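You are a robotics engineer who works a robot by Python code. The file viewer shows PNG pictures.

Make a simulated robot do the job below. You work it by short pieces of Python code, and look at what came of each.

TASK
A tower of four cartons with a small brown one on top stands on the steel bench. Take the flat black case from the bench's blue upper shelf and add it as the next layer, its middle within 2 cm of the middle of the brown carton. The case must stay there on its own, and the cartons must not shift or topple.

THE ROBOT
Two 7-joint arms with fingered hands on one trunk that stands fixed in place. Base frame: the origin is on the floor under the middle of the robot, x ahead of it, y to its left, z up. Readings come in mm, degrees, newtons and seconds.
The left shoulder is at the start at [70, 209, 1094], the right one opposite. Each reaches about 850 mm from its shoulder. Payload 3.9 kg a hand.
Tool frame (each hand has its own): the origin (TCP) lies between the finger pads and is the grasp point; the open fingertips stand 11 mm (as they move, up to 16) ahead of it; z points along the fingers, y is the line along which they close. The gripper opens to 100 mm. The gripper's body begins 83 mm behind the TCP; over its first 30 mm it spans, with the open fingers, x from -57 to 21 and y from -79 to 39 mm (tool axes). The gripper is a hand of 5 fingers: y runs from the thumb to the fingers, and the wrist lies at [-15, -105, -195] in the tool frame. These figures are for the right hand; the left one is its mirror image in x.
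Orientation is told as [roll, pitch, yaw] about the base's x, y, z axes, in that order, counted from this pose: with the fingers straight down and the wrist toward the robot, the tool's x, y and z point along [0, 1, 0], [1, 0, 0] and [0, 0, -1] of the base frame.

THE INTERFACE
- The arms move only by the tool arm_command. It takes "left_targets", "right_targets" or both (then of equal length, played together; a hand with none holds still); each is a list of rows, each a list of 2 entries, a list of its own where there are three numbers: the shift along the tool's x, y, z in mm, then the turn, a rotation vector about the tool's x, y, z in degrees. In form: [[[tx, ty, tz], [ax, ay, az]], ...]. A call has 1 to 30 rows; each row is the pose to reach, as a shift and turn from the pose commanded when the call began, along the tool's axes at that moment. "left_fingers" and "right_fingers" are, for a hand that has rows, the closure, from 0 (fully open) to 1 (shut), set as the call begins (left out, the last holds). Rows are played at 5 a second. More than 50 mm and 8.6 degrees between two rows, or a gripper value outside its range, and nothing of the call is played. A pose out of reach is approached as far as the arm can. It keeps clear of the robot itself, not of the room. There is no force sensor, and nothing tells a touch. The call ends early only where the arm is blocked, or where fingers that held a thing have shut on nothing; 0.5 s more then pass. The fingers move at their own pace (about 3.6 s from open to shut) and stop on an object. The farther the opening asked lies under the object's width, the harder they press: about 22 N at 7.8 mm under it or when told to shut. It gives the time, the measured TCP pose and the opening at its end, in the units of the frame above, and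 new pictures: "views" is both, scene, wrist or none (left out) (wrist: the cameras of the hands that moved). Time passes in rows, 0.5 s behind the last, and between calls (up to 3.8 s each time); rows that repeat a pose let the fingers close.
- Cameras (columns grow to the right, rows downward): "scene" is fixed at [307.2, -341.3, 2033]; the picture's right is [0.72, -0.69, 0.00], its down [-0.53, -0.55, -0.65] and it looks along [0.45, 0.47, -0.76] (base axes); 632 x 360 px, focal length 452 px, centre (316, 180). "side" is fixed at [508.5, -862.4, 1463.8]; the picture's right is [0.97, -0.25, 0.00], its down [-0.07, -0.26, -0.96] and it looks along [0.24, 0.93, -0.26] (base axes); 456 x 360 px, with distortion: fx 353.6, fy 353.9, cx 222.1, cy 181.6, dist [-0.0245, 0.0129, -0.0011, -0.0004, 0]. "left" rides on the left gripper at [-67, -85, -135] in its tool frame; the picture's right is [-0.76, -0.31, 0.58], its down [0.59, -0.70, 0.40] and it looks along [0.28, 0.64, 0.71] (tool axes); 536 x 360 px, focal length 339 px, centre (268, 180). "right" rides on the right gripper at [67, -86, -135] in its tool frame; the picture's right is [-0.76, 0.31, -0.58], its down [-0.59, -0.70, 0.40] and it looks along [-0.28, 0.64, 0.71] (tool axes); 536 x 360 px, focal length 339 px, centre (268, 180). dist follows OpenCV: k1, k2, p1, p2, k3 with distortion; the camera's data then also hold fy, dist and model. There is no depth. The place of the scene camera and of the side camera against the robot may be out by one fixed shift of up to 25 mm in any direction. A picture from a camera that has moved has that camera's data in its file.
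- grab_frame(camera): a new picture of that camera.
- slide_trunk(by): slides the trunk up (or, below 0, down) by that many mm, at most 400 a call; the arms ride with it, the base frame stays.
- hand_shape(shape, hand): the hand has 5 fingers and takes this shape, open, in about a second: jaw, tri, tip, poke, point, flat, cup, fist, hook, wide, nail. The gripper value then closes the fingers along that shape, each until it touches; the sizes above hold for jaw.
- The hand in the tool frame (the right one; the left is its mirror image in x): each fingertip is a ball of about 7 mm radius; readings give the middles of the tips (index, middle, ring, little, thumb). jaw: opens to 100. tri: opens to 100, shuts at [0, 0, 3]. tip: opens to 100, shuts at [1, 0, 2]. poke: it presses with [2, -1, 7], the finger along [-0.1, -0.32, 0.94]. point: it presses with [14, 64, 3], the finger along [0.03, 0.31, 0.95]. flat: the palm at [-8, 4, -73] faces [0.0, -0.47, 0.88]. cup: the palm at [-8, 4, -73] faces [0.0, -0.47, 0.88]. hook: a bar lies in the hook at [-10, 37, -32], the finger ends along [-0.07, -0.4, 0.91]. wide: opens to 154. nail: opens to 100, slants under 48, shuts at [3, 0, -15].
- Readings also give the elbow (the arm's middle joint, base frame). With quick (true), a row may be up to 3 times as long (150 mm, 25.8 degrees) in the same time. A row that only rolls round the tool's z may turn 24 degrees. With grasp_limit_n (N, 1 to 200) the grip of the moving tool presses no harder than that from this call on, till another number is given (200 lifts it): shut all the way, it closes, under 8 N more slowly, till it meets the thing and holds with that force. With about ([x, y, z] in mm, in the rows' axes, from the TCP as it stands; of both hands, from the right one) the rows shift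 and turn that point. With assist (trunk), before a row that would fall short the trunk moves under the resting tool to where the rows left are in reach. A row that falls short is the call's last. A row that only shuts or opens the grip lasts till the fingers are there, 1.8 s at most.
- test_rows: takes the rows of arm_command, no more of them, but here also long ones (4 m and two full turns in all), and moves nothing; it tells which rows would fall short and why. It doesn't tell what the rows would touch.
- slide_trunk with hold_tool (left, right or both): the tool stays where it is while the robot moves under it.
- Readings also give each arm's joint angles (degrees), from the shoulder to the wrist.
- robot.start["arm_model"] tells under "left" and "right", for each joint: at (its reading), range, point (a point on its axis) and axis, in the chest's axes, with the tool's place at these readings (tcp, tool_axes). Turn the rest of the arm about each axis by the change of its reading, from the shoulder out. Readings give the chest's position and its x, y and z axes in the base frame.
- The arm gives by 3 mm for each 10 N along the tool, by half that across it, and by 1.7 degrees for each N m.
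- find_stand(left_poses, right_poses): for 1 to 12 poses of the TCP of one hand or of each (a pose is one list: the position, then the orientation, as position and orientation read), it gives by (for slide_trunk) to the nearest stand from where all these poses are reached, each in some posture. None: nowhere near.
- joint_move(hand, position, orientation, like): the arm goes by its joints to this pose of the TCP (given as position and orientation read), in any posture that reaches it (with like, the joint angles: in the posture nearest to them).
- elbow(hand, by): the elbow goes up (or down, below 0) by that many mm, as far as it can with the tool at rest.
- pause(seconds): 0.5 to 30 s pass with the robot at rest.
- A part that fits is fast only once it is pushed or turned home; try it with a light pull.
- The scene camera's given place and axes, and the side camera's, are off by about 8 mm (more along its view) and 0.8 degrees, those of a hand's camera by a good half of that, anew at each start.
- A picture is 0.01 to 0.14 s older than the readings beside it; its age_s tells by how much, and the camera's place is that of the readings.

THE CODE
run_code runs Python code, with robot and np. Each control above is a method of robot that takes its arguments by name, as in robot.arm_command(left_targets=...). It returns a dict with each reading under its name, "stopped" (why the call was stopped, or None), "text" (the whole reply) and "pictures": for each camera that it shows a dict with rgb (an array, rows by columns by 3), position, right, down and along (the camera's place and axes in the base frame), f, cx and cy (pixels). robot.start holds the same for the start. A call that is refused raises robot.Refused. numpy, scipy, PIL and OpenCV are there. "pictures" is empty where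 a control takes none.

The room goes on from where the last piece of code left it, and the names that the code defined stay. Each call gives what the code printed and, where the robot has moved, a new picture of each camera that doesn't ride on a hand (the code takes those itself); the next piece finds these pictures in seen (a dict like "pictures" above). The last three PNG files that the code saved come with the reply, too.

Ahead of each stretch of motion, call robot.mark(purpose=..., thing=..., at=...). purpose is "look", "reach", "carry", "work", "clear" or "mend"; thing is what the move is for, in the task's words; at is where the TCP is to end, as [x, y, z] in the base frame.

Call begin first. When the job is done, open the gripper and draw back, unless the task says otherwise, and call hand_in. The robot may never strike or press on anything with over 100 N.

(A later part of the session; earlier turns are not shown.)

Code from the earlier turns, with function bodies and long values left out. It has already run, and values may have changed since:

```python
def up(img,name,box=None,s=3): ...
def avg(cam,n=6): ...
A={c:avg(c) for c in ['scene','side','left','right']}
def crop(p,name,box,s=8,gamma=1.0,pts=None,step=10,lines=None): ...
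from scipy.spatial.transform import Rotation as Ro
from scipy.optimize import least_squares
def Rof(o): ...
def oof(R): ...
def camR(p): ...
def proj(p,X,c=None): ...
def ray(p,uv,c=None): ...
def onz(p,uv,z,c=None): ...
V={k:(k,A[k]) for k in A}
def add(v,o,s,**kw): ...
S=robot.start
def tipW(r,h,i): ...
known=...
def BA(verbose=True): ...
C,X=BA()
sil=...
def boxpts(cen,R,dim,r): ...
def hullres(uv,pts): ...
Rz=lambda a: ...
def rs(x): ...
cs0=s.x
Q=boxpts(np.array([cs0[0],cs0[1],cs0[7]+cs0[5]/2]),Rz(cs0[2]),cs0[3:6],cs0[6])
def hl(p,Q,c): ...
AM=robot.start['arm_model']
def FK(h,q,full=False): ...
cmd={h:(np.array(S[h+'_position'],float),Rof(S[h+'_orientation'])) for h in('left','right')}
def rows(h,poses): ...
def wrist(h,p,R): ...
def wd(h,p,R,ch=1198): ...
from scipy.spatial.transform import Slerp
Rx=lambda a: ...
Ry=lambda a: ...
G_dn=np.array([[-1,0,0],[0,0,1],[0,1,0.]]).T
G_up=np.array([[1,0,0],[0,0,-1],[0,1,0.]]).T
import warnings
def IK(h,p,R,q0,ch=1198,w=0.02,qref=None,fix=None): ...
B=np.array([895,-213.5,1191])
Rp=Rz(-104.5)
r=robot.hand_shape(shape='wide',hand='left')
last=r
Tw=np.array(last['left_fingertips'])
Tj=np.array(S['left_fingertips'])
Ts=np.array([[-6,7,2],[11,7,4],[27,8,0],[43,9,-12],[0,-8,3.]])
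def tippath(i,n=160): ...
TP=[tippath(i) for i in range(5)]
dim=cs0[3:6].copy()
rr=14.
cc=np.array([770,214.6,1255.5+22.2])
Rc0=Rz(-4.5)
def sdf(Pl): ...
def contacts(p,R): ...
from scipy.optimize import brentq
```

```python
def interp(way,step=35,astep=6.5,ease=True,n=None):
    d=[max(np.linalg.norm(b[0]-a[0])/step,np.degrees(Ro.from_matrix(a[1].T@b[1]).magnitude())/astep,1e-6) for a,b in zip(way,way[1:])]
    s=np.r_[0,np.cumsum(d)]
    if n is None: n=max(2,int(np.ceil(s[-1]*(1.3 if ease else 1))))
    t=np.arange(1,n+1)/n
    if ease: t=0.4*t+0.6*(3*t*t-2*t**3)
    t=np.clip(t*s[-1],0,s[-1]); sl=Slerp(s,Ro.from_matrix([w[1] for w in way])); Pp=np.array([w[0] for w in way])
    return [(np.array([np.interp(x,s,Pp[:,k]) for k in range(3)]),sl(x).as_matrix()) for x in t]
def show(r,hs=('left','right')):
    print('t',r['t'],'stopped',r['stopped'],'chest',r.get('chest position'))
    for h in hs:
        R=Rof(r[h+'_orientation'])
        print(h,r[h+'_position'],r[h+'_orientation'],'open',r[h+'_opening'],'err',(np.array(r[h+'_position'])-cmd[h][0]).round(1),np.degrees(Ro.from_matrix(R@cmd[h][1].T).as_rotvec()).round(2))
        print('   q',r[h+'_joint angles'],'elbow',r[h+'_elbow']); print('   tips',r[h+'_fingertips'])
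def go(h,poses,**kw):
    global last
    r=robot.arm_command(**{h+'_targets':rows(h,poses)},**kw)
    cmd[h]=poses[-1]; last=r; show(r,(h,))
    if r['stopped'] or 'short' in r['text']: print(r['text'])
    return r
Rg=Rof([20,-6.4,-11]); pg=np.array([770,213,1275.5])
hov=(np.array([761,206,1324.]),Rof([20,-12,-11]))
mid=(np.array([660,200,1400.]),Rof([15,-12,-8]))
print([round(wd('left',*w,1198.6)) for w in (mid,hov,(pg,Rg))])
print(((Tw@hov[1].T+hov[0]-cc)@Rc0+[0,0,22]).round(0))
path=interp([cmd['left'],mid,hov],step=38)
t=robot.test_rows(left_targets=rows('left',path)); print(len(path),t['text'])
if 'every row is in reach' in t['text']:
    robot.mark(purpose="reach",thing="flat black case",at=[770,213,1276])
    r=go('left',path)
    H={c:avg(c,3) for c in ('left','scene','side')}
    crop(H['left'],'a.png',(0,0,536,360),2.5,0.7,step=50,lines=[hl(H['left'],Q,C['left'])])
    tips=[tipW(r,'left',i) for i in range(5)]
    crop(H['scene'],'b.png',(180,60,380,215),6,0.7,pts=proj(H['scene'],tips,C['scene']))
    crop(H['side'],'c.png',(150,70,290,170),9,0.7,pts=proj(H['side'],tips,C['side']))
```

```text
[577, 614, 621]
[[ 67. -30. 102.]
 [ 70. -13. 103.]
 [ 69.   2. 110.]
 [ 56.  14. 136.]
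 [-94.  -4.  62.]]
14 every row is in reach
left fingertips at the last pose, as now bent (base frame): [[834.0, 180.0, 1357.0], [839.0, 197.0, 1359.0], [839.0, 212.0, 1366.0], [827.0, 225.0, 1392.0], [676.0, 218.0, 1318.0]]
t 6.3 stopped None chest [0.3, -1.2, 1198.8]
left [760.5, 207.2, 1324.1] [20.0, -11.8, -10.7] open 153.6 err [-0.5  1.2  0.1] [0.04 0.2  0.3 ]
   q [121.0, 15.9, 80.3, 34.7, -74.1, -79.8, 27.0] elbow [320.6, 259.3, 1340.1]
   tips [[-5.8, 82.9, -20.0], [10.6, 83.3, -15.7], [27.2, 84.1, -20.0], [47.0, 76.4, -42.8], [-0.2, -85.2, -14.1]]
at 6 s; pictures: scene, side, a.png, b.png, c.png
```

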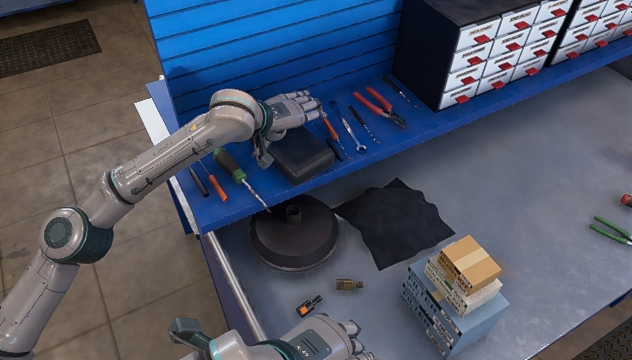

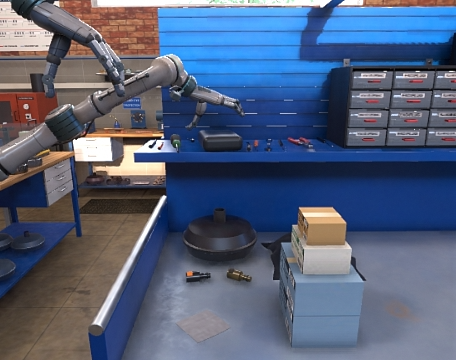

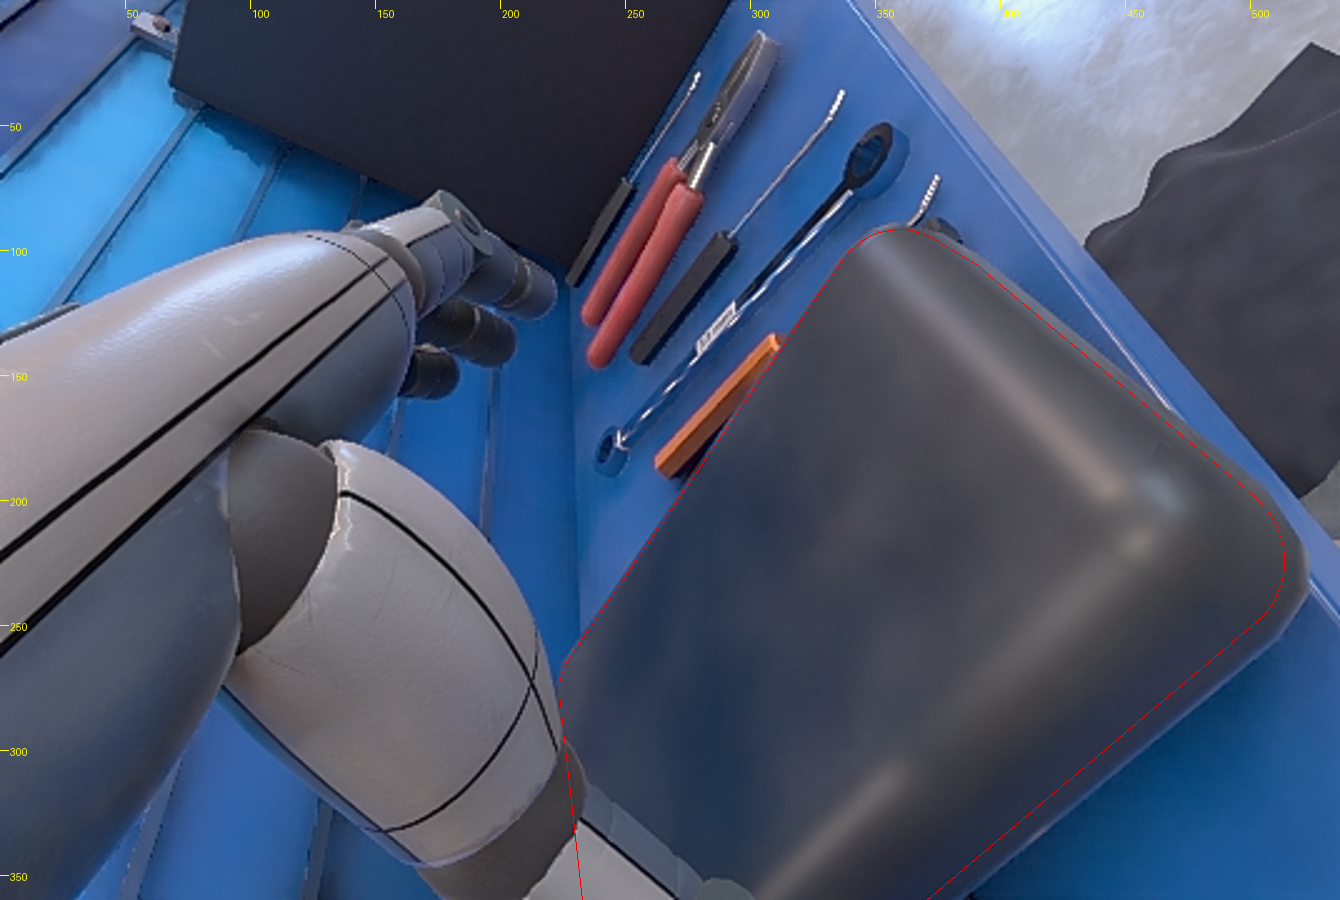

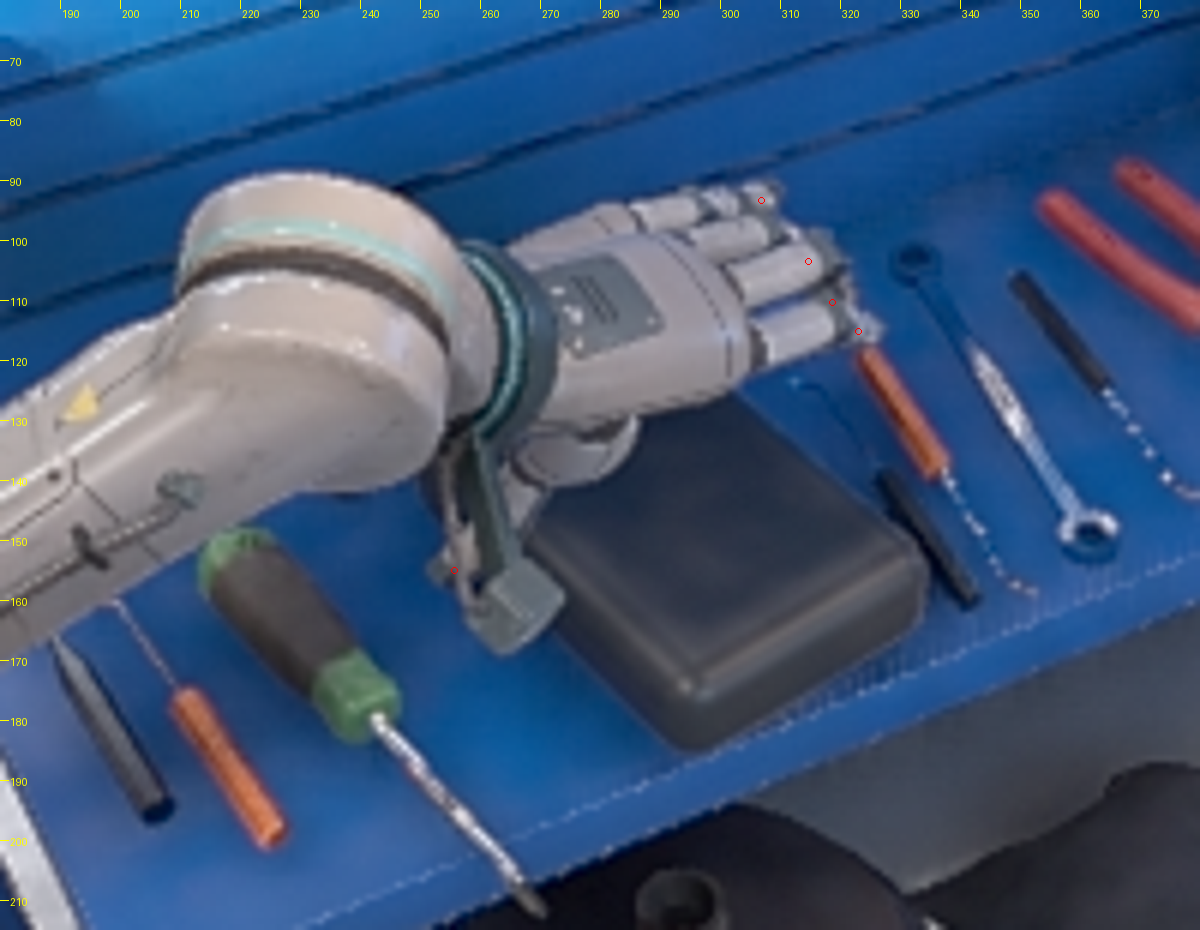

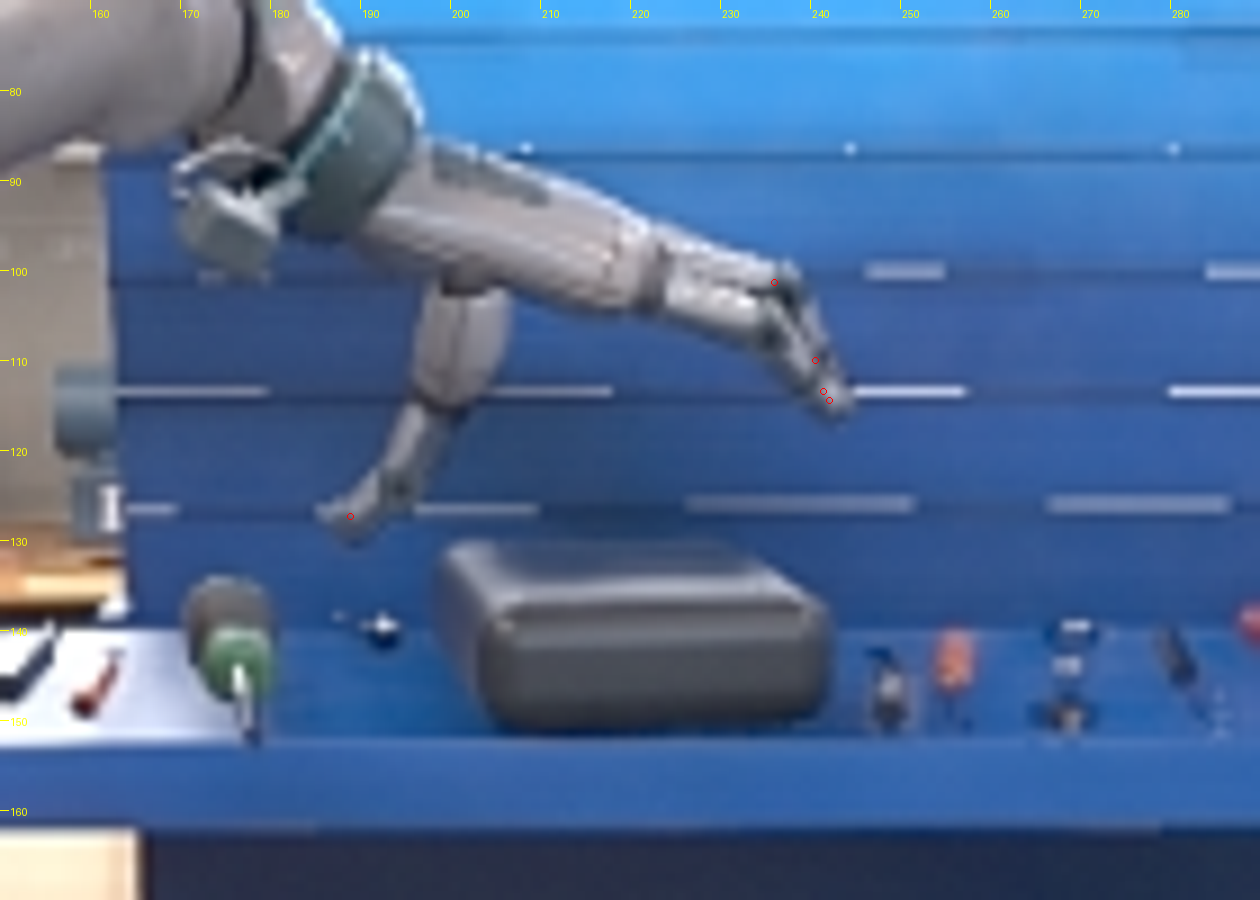

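```python
V['left2']=('left',H['left'])
add('left2',(0,0),2.5,wn=(871,153),wf=(609,447),o2f=(665,470),o2n=(775,342),clR=(1311,42))
known+= [('side',tips[4],np.array([150+349/9,70+521/9]),0.8),('side',tips[0],np.array([150+833/9,70+399/9]),0.8),('scene',tips[0],np.array([180+863/6,60+330/6]),1.0)]
C,X=BA()
sil['left2']=[(x/2.5,y/2.5) for x,y in [(563,662),(620,582),(700,465),(780,345),(845,252),(880,228),(915,225),(965,248),(1060,322),(1190,420),(1265,488),(1298,535),(1308,575),(1285,630),(1200,708),(1100,790),(975,893)]]
u=np.random.RandomState(0).randn(5000,3); u/=np.linalg.norm(u,axis=1)[:,None]
def rs(x):
    Q=boxpts(np.array([x[0],x[1],x[7]+x[5]/2]),Rz(x[2]),x[3:6],x[6])
    return np.r_[np.concatenate([hullres(proj(V[c][1],Q,C[V[c][0]]),sil[c])*(0.4 if c=='left2' else 1) for c in sil]),(x[7]-X['sT'][2])/3]
s=least_squares(rs,cs0,diff_step=1e-4); cs1=s.x
print(s.x.round(1),np.abs(s.fun).max(),s.fun.std())
```

```text
scene [-6.33 17.34 22.52  0.32  0.62 -0.34]
side [-5.21 14.8  -0.07 -0.18 -0.02  0.34]
left [ 1.88  0.76 -5.05  0.14  0.09  0.  ]
right [ 0.32 -2.85  5.99  0.13 -0.14 -0.09]
shift [ -6.    0.5 -17. ] cost 23.33192040374716
bNE [ 945.1 -175.  1170.8] [2.3 1.7 1.9]
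bNW [ 868.2 -155.2 1170.7] [2.  1.6 1.9]
bSE [ 919.2 -270.7 1170.9] [2.3 1.7 1.9]
bSW [ 842.  -250.8 1170.5] [2.  1.7 1.9]
bbSW [ 842.8 -251.3 1122.4] [2.1 1.7 2.1]
clF [1166.   164.2  907.4] [8.4 4.2 8.2]
clN [869.3 -19.7 901.5] [2.2 1.9 2.9]
clR [1128.   -93.3  901. ] [2.6 1.8 2.8]
o1f [ 594.8  281.7 1263.6] [2.1 2.3 2.8]
o1n [ 579.4  205.8 1263.4] [1.3 1.7 1.7]
o2f [ 904.   246.2 1263.6] [2.9 2.  2. ]
o2n [ 872.9  174.3 1269.2] [2.8 1.6 1.9]
org [633.5  31.8 928.2] [1.6 2.  2.7]
pE [ 693.  -189.7  901.7] [1.8 2.  2.6]
pN [ 653.6 -109.6  901.9] [1.6 2.  2.6]
pS [ 609.5 -221.4  901.7] [1.6 2.1 2.6]
pW [ 570.2 -140.5  901.5] [1.5 2.1 2.6]
sB [ 503.8  190.2 1228.4] [1.2 1.7 1.8]
sBk [ 564.1  419.1 1255.9] [1.7 3.2 1.8]
sT [ 504.2  190.1 1255.6] [1.2 1.6 1.7]
sd [ 625.1  117.1 1262.3] [1.3 1.5 1.6]
uNW [ 850.1 -104.7 1060.1] [1.9 1.6 2.1]
uSE [ 937.9 -322.  1060.2] [2.4 1.9 2.2]
uSW [ 802.8 -286.7 1060.1] [1.9 1.8 2.2]
ubSW [ 802.4 -286.2  901.4] [2.1 2.  2.7]
wNW [ 860.9 -138.4 1120.7] [2.1 1.7 2.2]
wSE [ 925.6 -288.  1121.1] [2.4 1.8 2.2]
wSW [ 829.  -263.1 1120.5] [2.  1.7 2.2]
wf [ 960.5  271.9 1263.9] [3.1 2.1 1.9]
wn [ 891.1  110.1 1265.6] [2.4 1.4 1.7]
known side [ 0.6 -0.3]
known side [0.1 0.3]
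known side [ 0.1 -0. ]
known scene [-0.8 -0.3]
known scene [0.1 0.9]
known side [ 0.4 -0.1]
known side [-0.   0.5]
known scene [-0.5  0.2]
[ 766.2  212.4   -5.   121.3  179.6   44.2   17.  1259.3] 1.987569243944904 0.7612089677957001
at 6 s; pictures: none, as the robot has not moved
```

```python
dim=np.array([120.5,180,44.5]); rr=16.5; cc=np.array([766.5,212.5,1281]); Rc0=Rz(-5)
Rg=Rof([20,-6.2,-11.5]); pg=np.array([767.5,210.5,1278.5])
path=interp([cmd['left'],(pg,Rg)],step=12)
print([round(wd('left',*w,1198.6)) for w in path]); print([round(sdf((Tw@R.T+p-cc)@Rc0).min()-7.5) for p,R in path])
robot.mark(purpose="reach",thing="flat black case",at=list(pg))
r=go('left',path)
H={c:avg(c,3) for c in ('left','scene','side')}
tips=[tipW(r,'left',i) for i in range(5)]
crop(H['left'],'a.png',(0,0,536,360),2,0.7,step=50)
crop(H['scene'],'b.png',(180,60,380,215),6,0.7,pts=proj(H['scene'],tips,C['scene']))
crop(H['side'],'c.png',(150,70,290,170),9,0.7,pts=proj(H['side'],tips,C['side']))
```

```text
[615, 616, 617, 618, 620, 621]
[30, 26, 22, 19, 17, 16]
t 8.0 stopped None chest [0.1, -1.5, 1198.8]
left [766.6, 211.9, 1279.7] [20.1, -6.3, -11.2] open 153.6 err [-0.9  1.4  1.2] [ 0.08 -0.12  0.31]
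   q [117.3, 13.2, 79.3, 29.2, -70.9, -81.4, 23.0] elbow [328.5, 246.4, 1325.5]
   tips [[-5.8, 82.9, -20.0], [10.6, 83.3, -15.7], [27.2, 84.1, -20.0], [47.0, 76.4, -42.8], [-0.2, -85.2, -14.1]]
at 8 s; pictures: scene, side, a.png, b.png, c.png
```

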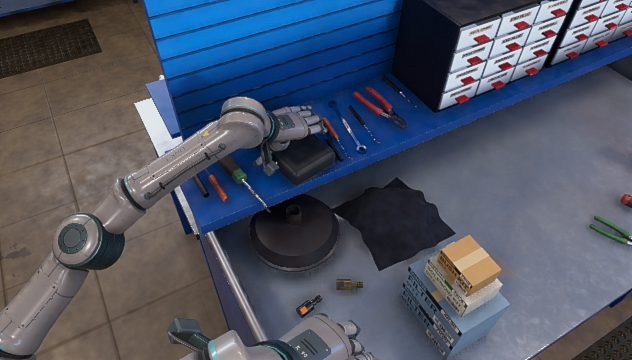

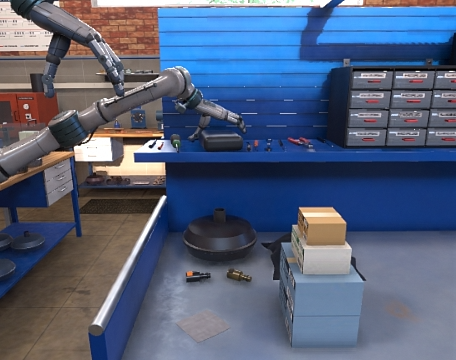

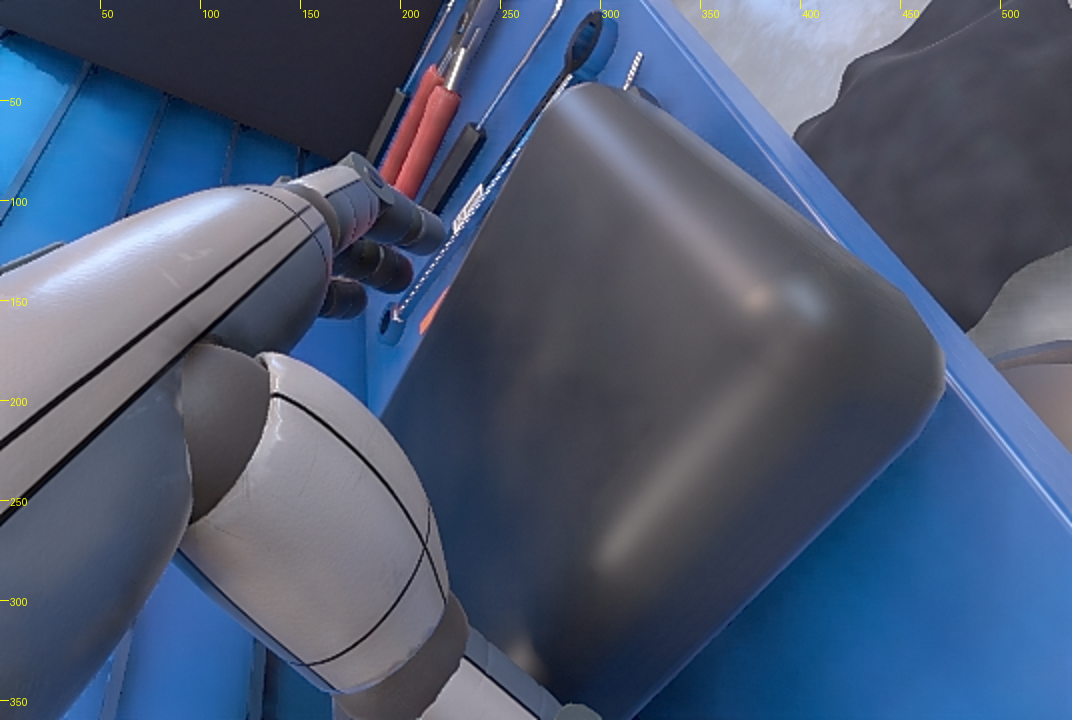

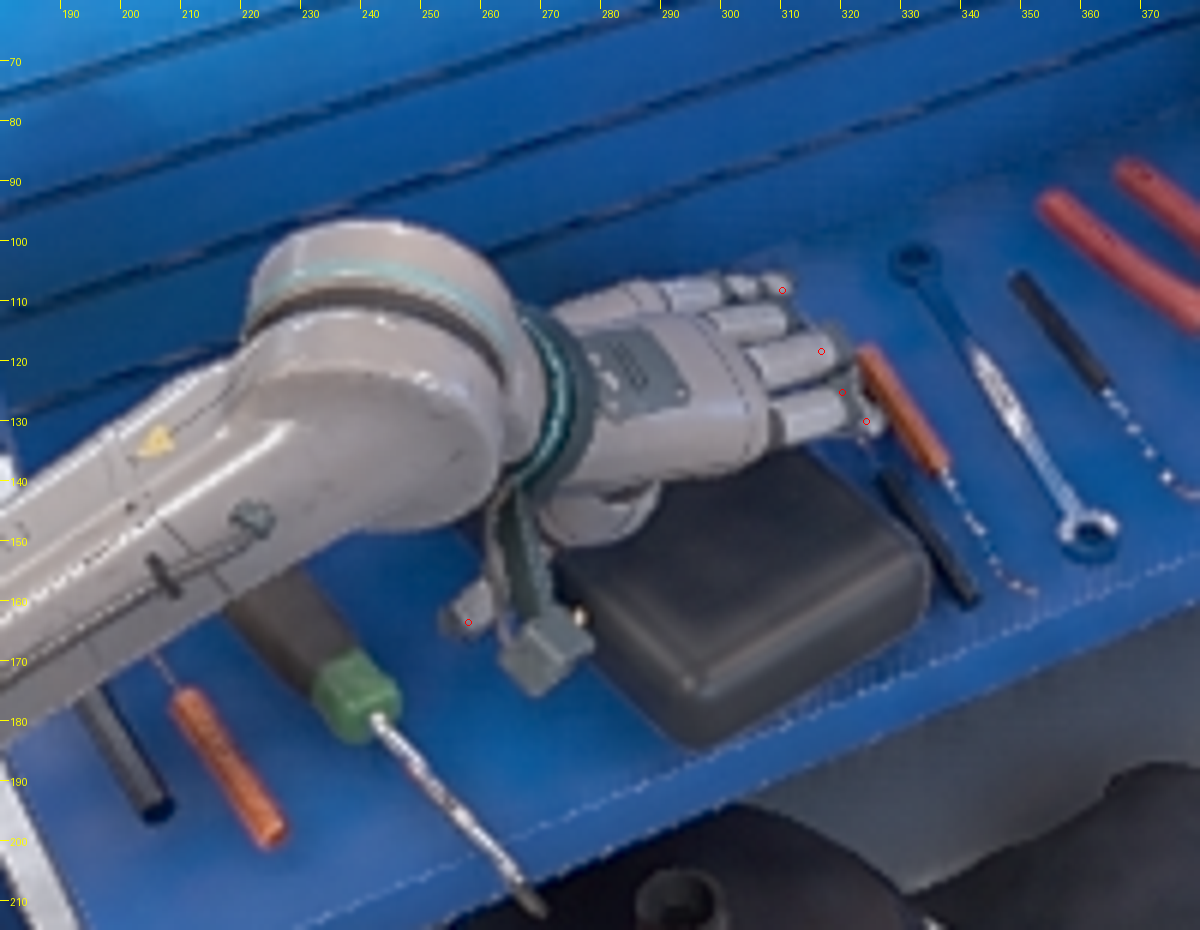

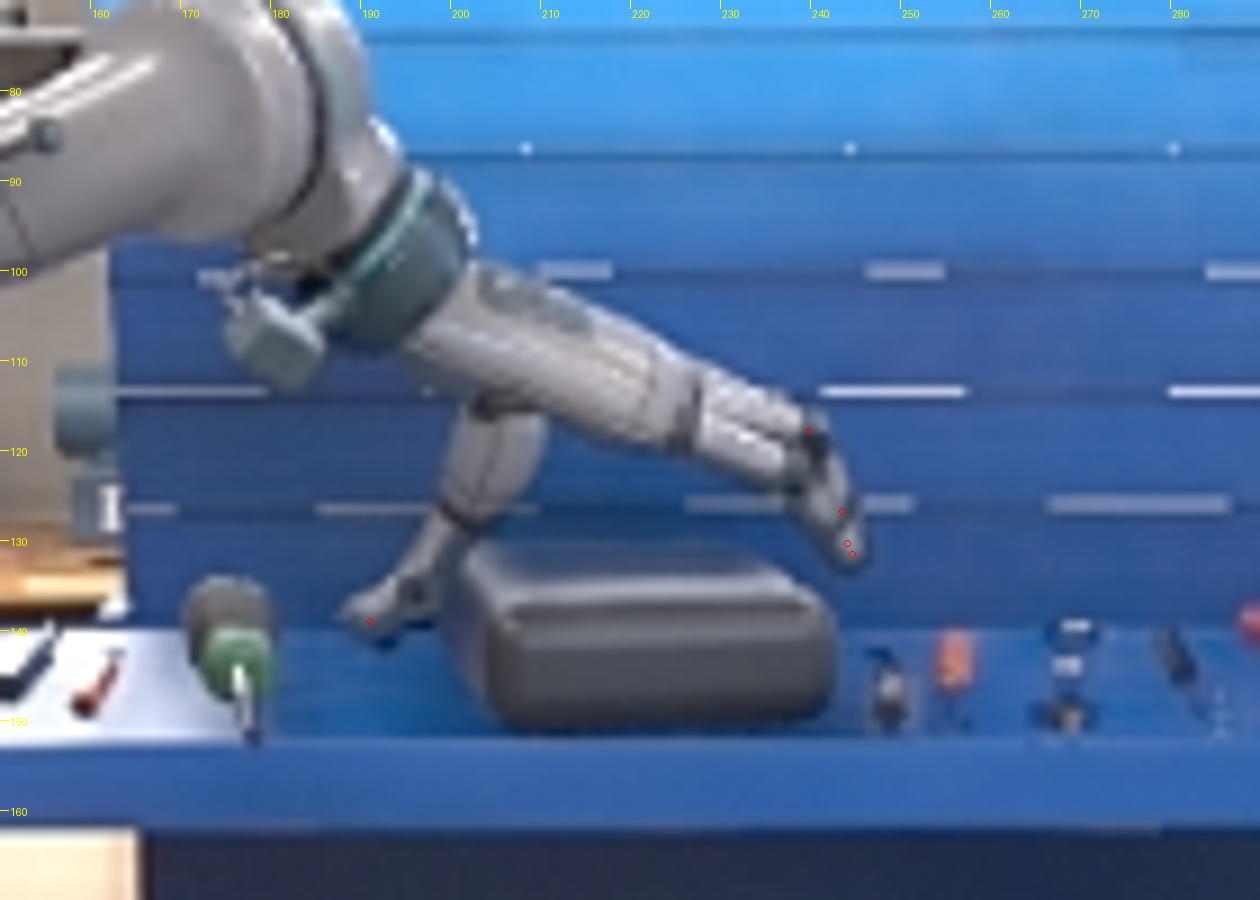

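```python
H0=H
r=go('left',[cmd['left']],left_fingers=1.0)
def look(h,bs,bd,g=0.7):
    global H
    H={c:avg(c,3) for c in ('left','right','scene','side')}
    tips=[tipW(last,h,i) for i in range(5)]
    crop(H[h],'a.png',(0,0,536,360),2,g,step=50)
    crop(H['scene'],'b.png',bs,6,g,pts=proj(H['scene'],tips,C['scene']))
    crop(H['side'],'c.png',bd,8,g,pts=proj(H['side'],tips,C['side']))
look('left',(180,60,380,215),(150,70,290,170))
print(np.array([Rc0.T@(tipW(r,'left',i)-cc)+[0,0,22.2] for i in range(5)]).round(0))
```

```text
t 9.5 stopped None chest [-0.8, -0.6, 1198.9]
left [766.2, 211.0, 1280.3] [20.0, -6.5, -11.2] open 141.8 err [-1.3  0.5  1.8] [-0.06 -0.29  0.3 ]
   q [117.3, 13.2, 79.3, 29.1, -70.9, -81.3, 22.9] elbow [328.5, 246.4, 1325.5]
   tips [[-5.6, 75.2, -13.2], [11.1, 72.2, -6.1], [28.0, 70.1, -6.5], [47.2, 75.6, -41.6], [-0.4, -83.6, -12.5]]
[[ 72. -19.  40.]
 [ 71.  -1.  39.]
 [ 70.  15.  45.]
 [ 72.  21.  85.]
 [-85.   3.  24.]]
at 10 s; pictures: scene, side, a.png, b.png, c.png
```

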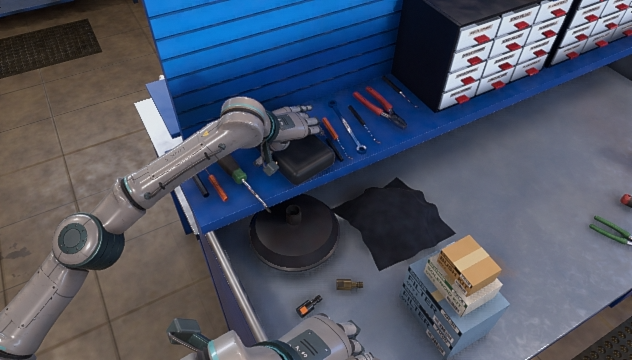

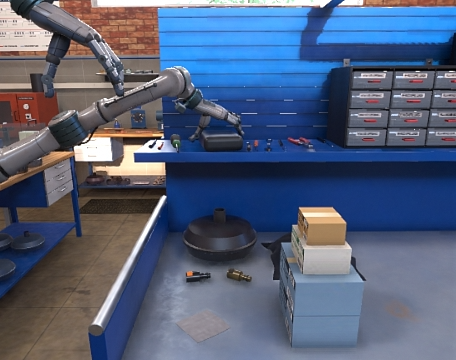

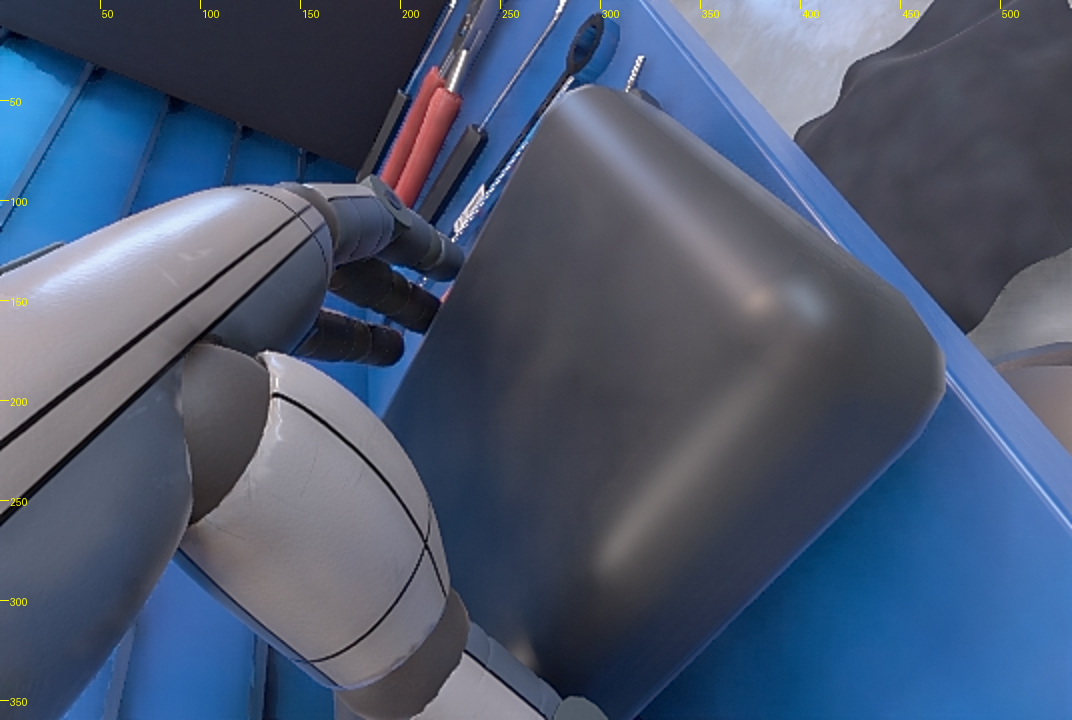

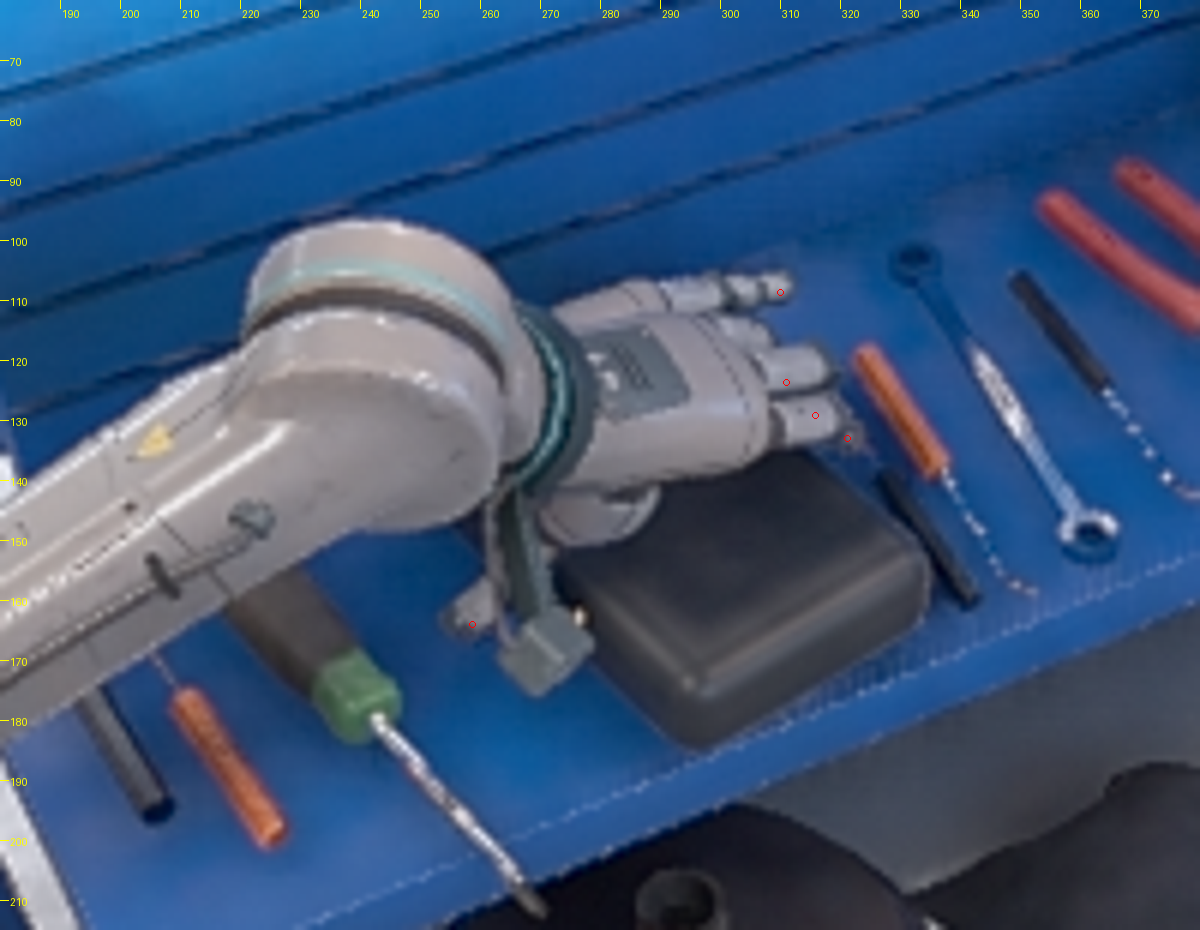

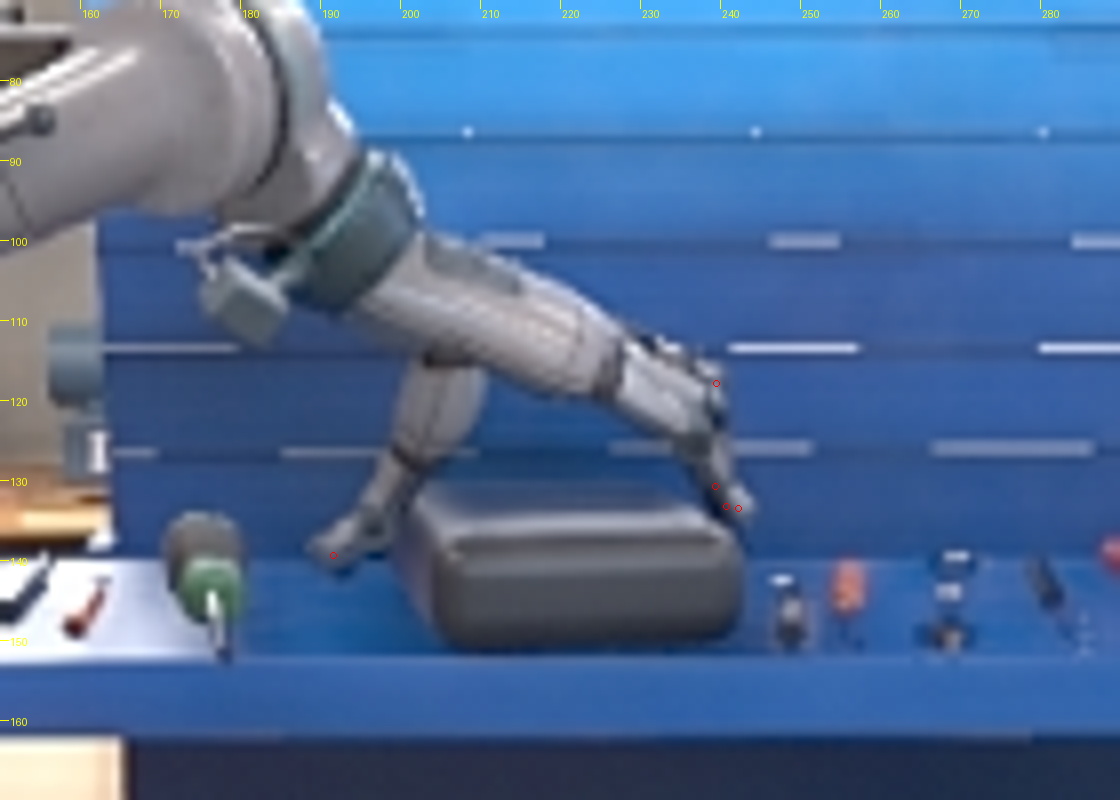

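```python
g=robot.grab_frame(camera='left'); print(g['text'][:900])
zs=1258
E=[onz(A['scene'],(155+x/6,85+y/6),zs,C['scene']) for x,y in [(275,853),(560,733),(870,600),(1100,505),(1370,392)]]
E+=[onz(V['left2'][1],(x/2.5,y/2.5),zs,C['left']) for x,y in [(848,3),(1000,195),(1165,405),(1338,612)]]
E+=[onz(H['left'],(x/2,y/2),zs,C['left']) for x,y in [(620,2),(830,235),(1070,532)]]
E=np.array(E); nsh=np.array([np.sin(np.radians(14.7)),np.cos(np.radians(14.7)),0])
print(E.round(0),((E-X['sT'])@nsh).round(1))
c_now=cc+Rc0@[2.5,0,0]
c_new=np.array([743,165,1281.]); Rc1=Rz(-24)
print('inside',(c_new-X['sT'])@nsh)
def corners(c,R,z=-22): return np.array([c+R@[a*60,b*90,z] for a,b in [(-1,-1),(1,-1),(1,1),(-1,1),(-1,-1)]])
D=Rc1@Rc0.T; pL=c_new+D@(cmd['left'][0]-c_now); RL=D@cmd['left'][1]
print(pL,oof(RL),wd('left',pL,RL)); print('right wd',wd('right',c_new+Rc1@[0,-64,0],Rc1@G_dn))
tp=np.array(last['left_fingertips'])@RL.T+pL
crop(A['scene'],'a.png',(155,85,385,245),6,0.7,lines=[proj(A['scene'],corners(c_new,Rc1),C['scene']),proj(A['scene'],corners(c_now,Rc0),C['scene'])],pts=proj(A['scene'],tp*[1,1,0]+[0,0,1259],C['scene']))
```

```text
taken
[[ 503.  188. 1258.]
 [ 603.  163. 1258.]
 [ 721.  133. 1258.]
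 [ 814.  109. 1258.]
 [ 932.   78. 1258.]
 [ 986.   65. 1258.]
 [ 832.  104. 1258.]
 [ 751.  125. 1258.]
 [ 703.  136. 1258.]
 [ 898.   91. 1258.]
 [ 752.  123. 1258.]
 [ 684.  141. 1258.]] [-2.1 -1.6  0.  -0.2  0.1  1.1 -0.  -0.4 -1.8  3.9 -1.8 -1.8]
inside 36.34532794698316
[ 741.01051862  163.8002363  1278.5       ] [ 20.   -6.2 -30.5] 595.5650758783594
right wd 596.404913599184
at 10 s; pictures: a.png
```

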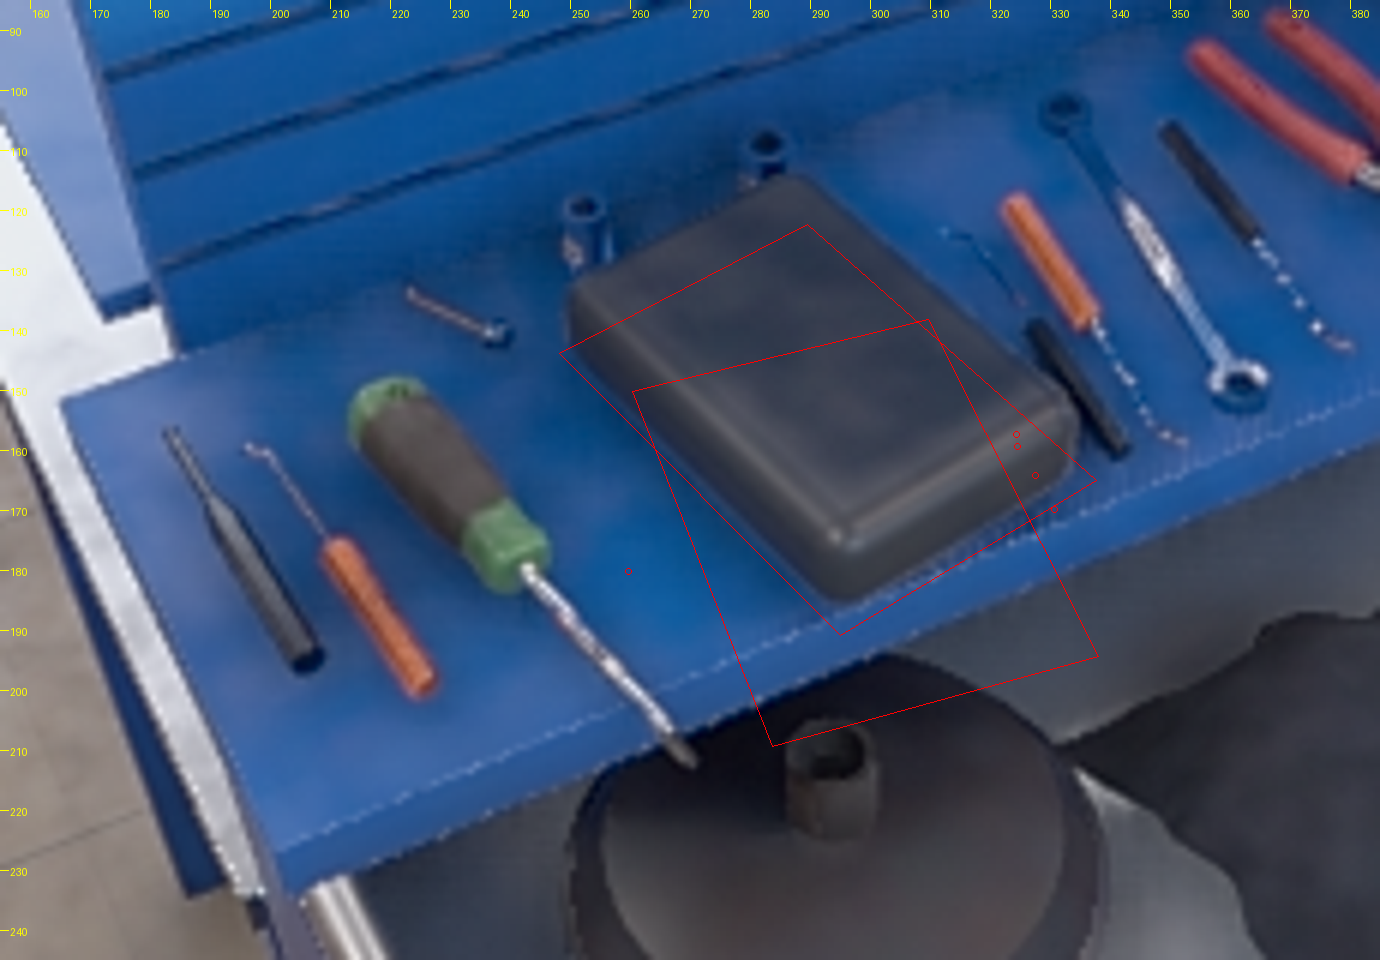

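```python
pL2=pL+[0,0,1.0]
robot.mark(purpose="carry",thing="flat black case, slid out over the shelf's edge",at=[float(v) for v in pL2])
path=interp([cmd['left'],(pL2,RL)],n=10)
r=go('left',path)
look('left',(180,85,380,240),(140,70,280,170))
Q=boxpts(c_new,Rc1,dim,rr)
crop(H['scene'],'b.png',(180,85,380,240),6,0.7,lines=[hl(H['scene'],Q,C['scene'])])
crop(H['side'],'c.png',(140,70,280,170),8,0.7,lines=[hl(H['side'],Q,C['side'])])
```

```text
t 12.0 stopped None chest [-0.3, -0.5, 1198.8]
left [741.0, 165.1, 1279.8] [19.9, -6.4, -30.2] open 142.1 err [-0.   1.3  0.3] [-0.19 -0.12  0.29]
   q [117.2, 23.4, 86.3, 47.9, -67.6, -79.0, 13.1] elbow [317.3, 295.3, 1321.7]
   tips [[-5.6, 75.2, -13.2], [11.1, 72.2, -6.1], [28.1, 69.2, -7.5], [47.2, 75.6, -41.6], [0.9, -84.0, -13.3]]
at 12 s; pictures: scene, side, a.png, b.png, c.png
```

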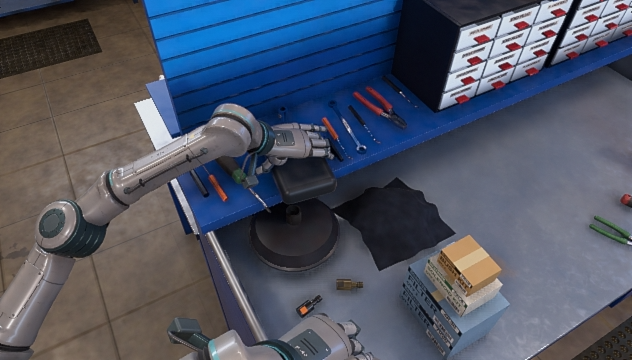

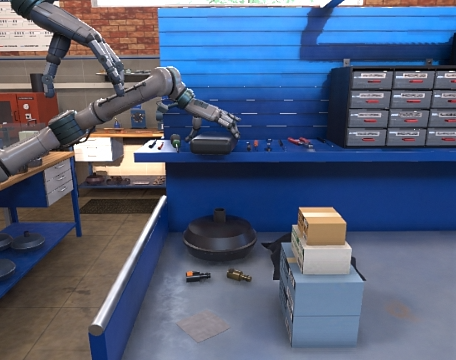

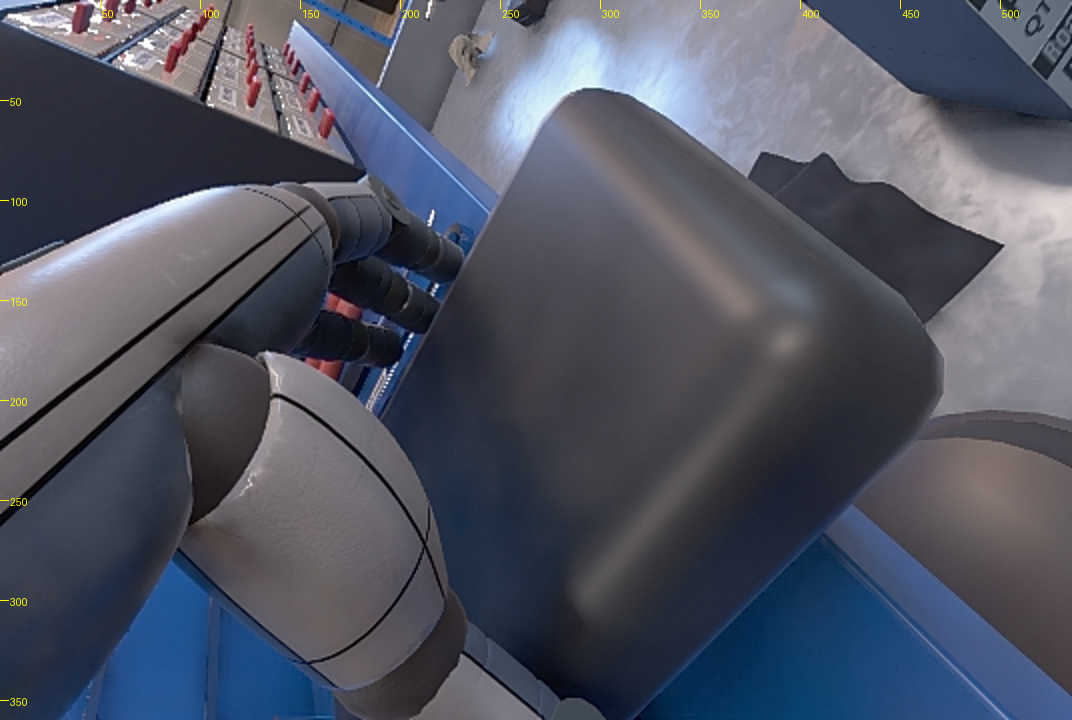

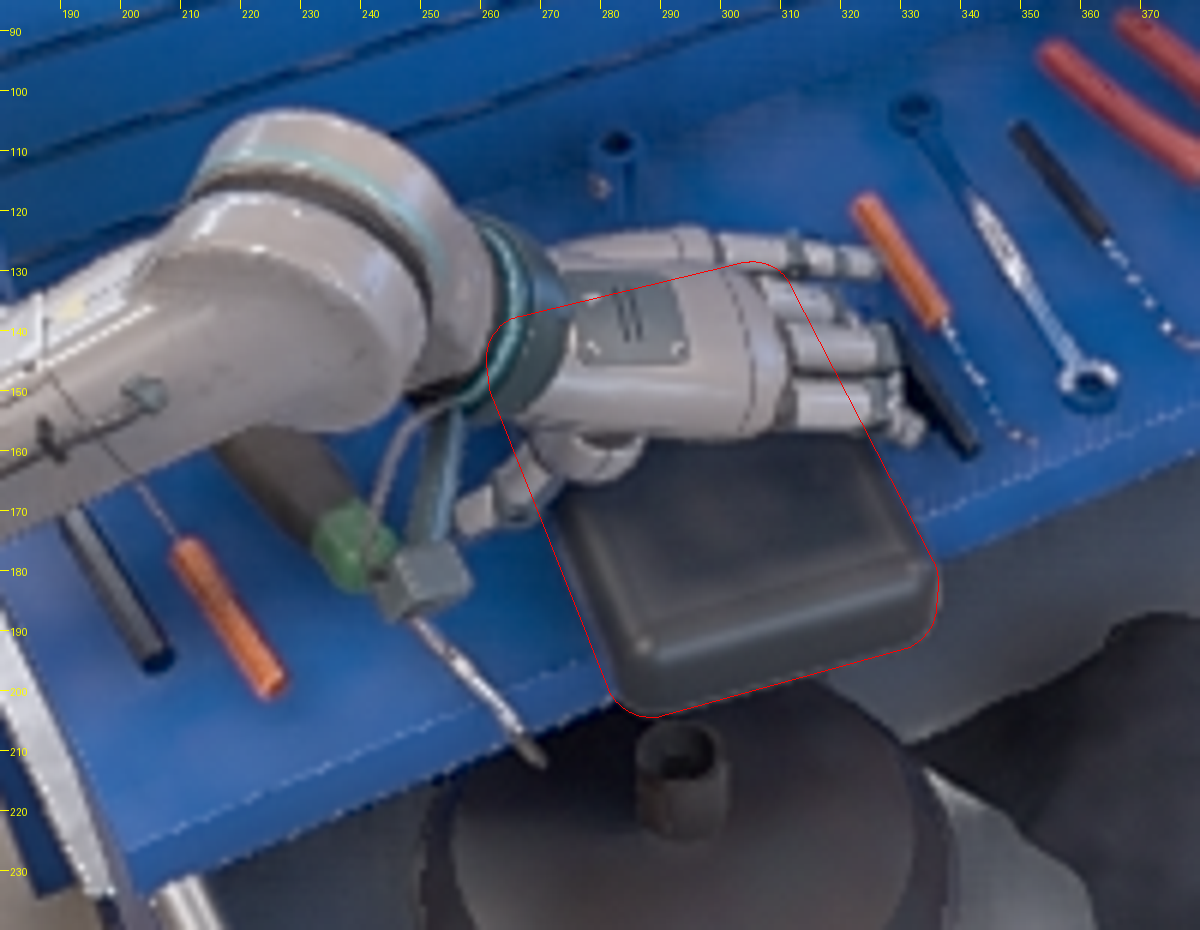

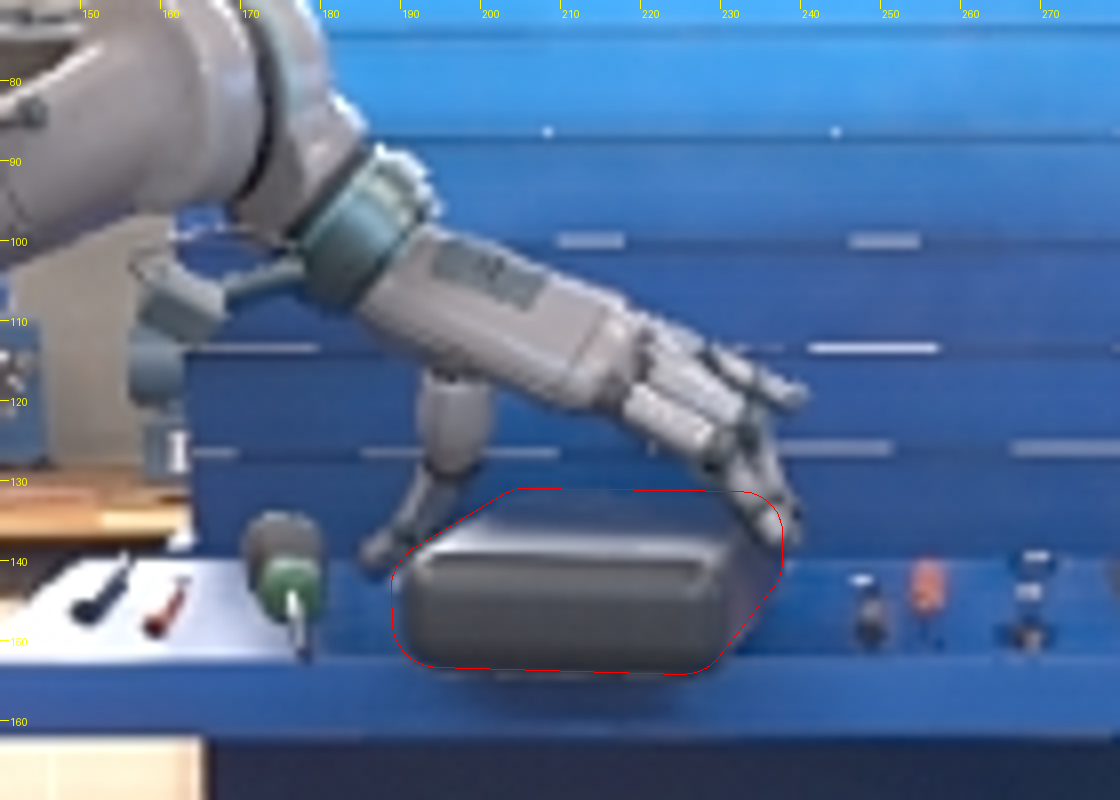

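```python
park=(np.array([545,235,1440.]),Rof([8,-8,-45]))
p0,Rr=cmd['left']
w=Rc1[:,0]
a=(p0-3*w,Rr); b=(p0-6*w+[0,0,50],Rof([19,-8,-31]))
path=[(p0-1*w,Rr),(p0-2*w,Rr),a,(p0-4*w+[0,0,8],Rr),(p0-5*w+[0,0,25],Rof([19.5,-7,-30.7])),b]+interp([b,(b[0]+[-45,12,45],Rof([16,-9,-34])),park],step=38)
t=robot.test_rows(left_targets=rows('left',path)); print(len(path),t['text'][:200])
if 'every row is in reach' in t['text']:
    robot.mark(purpose="clear",thing="flat black case",at=[float(v) for v in park[0]])
    r=go('left',path,left_fingers=0.0)
    look('left',(180,85,380,240),(140,70,280,170))
    crop(H['left'],'a.png',(0,0,536,360),2.5,0.7,step=50,lines=[hl(H['left'],Q,C['left'])])
    crop(H['scene'],'b.png',(180,85,380,240),6,0.7,lines=[hl(H['scene'],Q,C['scene'])])
    crop(H['side'],'c.png',(140,100,280,170),8,0.7,lines=[hl(H['side'],Q,C['side'])])
```

```text
15 every row is in reach
left fingertips at the last pose, as now bent (base frame): [[591.0, 178.0, 1462.0], [602.0, 192.0, 1458.0], [611.0, 207.0, 1460.0], [622.0, 215.0, 1498.0], [484.0, 294.0, 1441.0
t 15.3 stopped None chest [0.2, 0.3, 1198.5]
left [545.6, 235.2, 1440.7] [8.2, -8.1, -44.7] open 152.8 err [0.6 0.2 0.7] [ 0.07 -0.21  0.33]
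   q [133.8, 43.0, 98.3, 59.5, -31.9, -114.2, 19.4] elbow [233.4, 384.7, 1363.3]
   tips [[-5.3, 83.1, -19.5], [12.1, 84.0, -16.1], [28.9, 84.9, -19.9], [46.8, 76.6, -42.9], [0.3, -84.7, -13.8]]
at 15 s; pictures: scene, side, a.png, b.png, c.png
```

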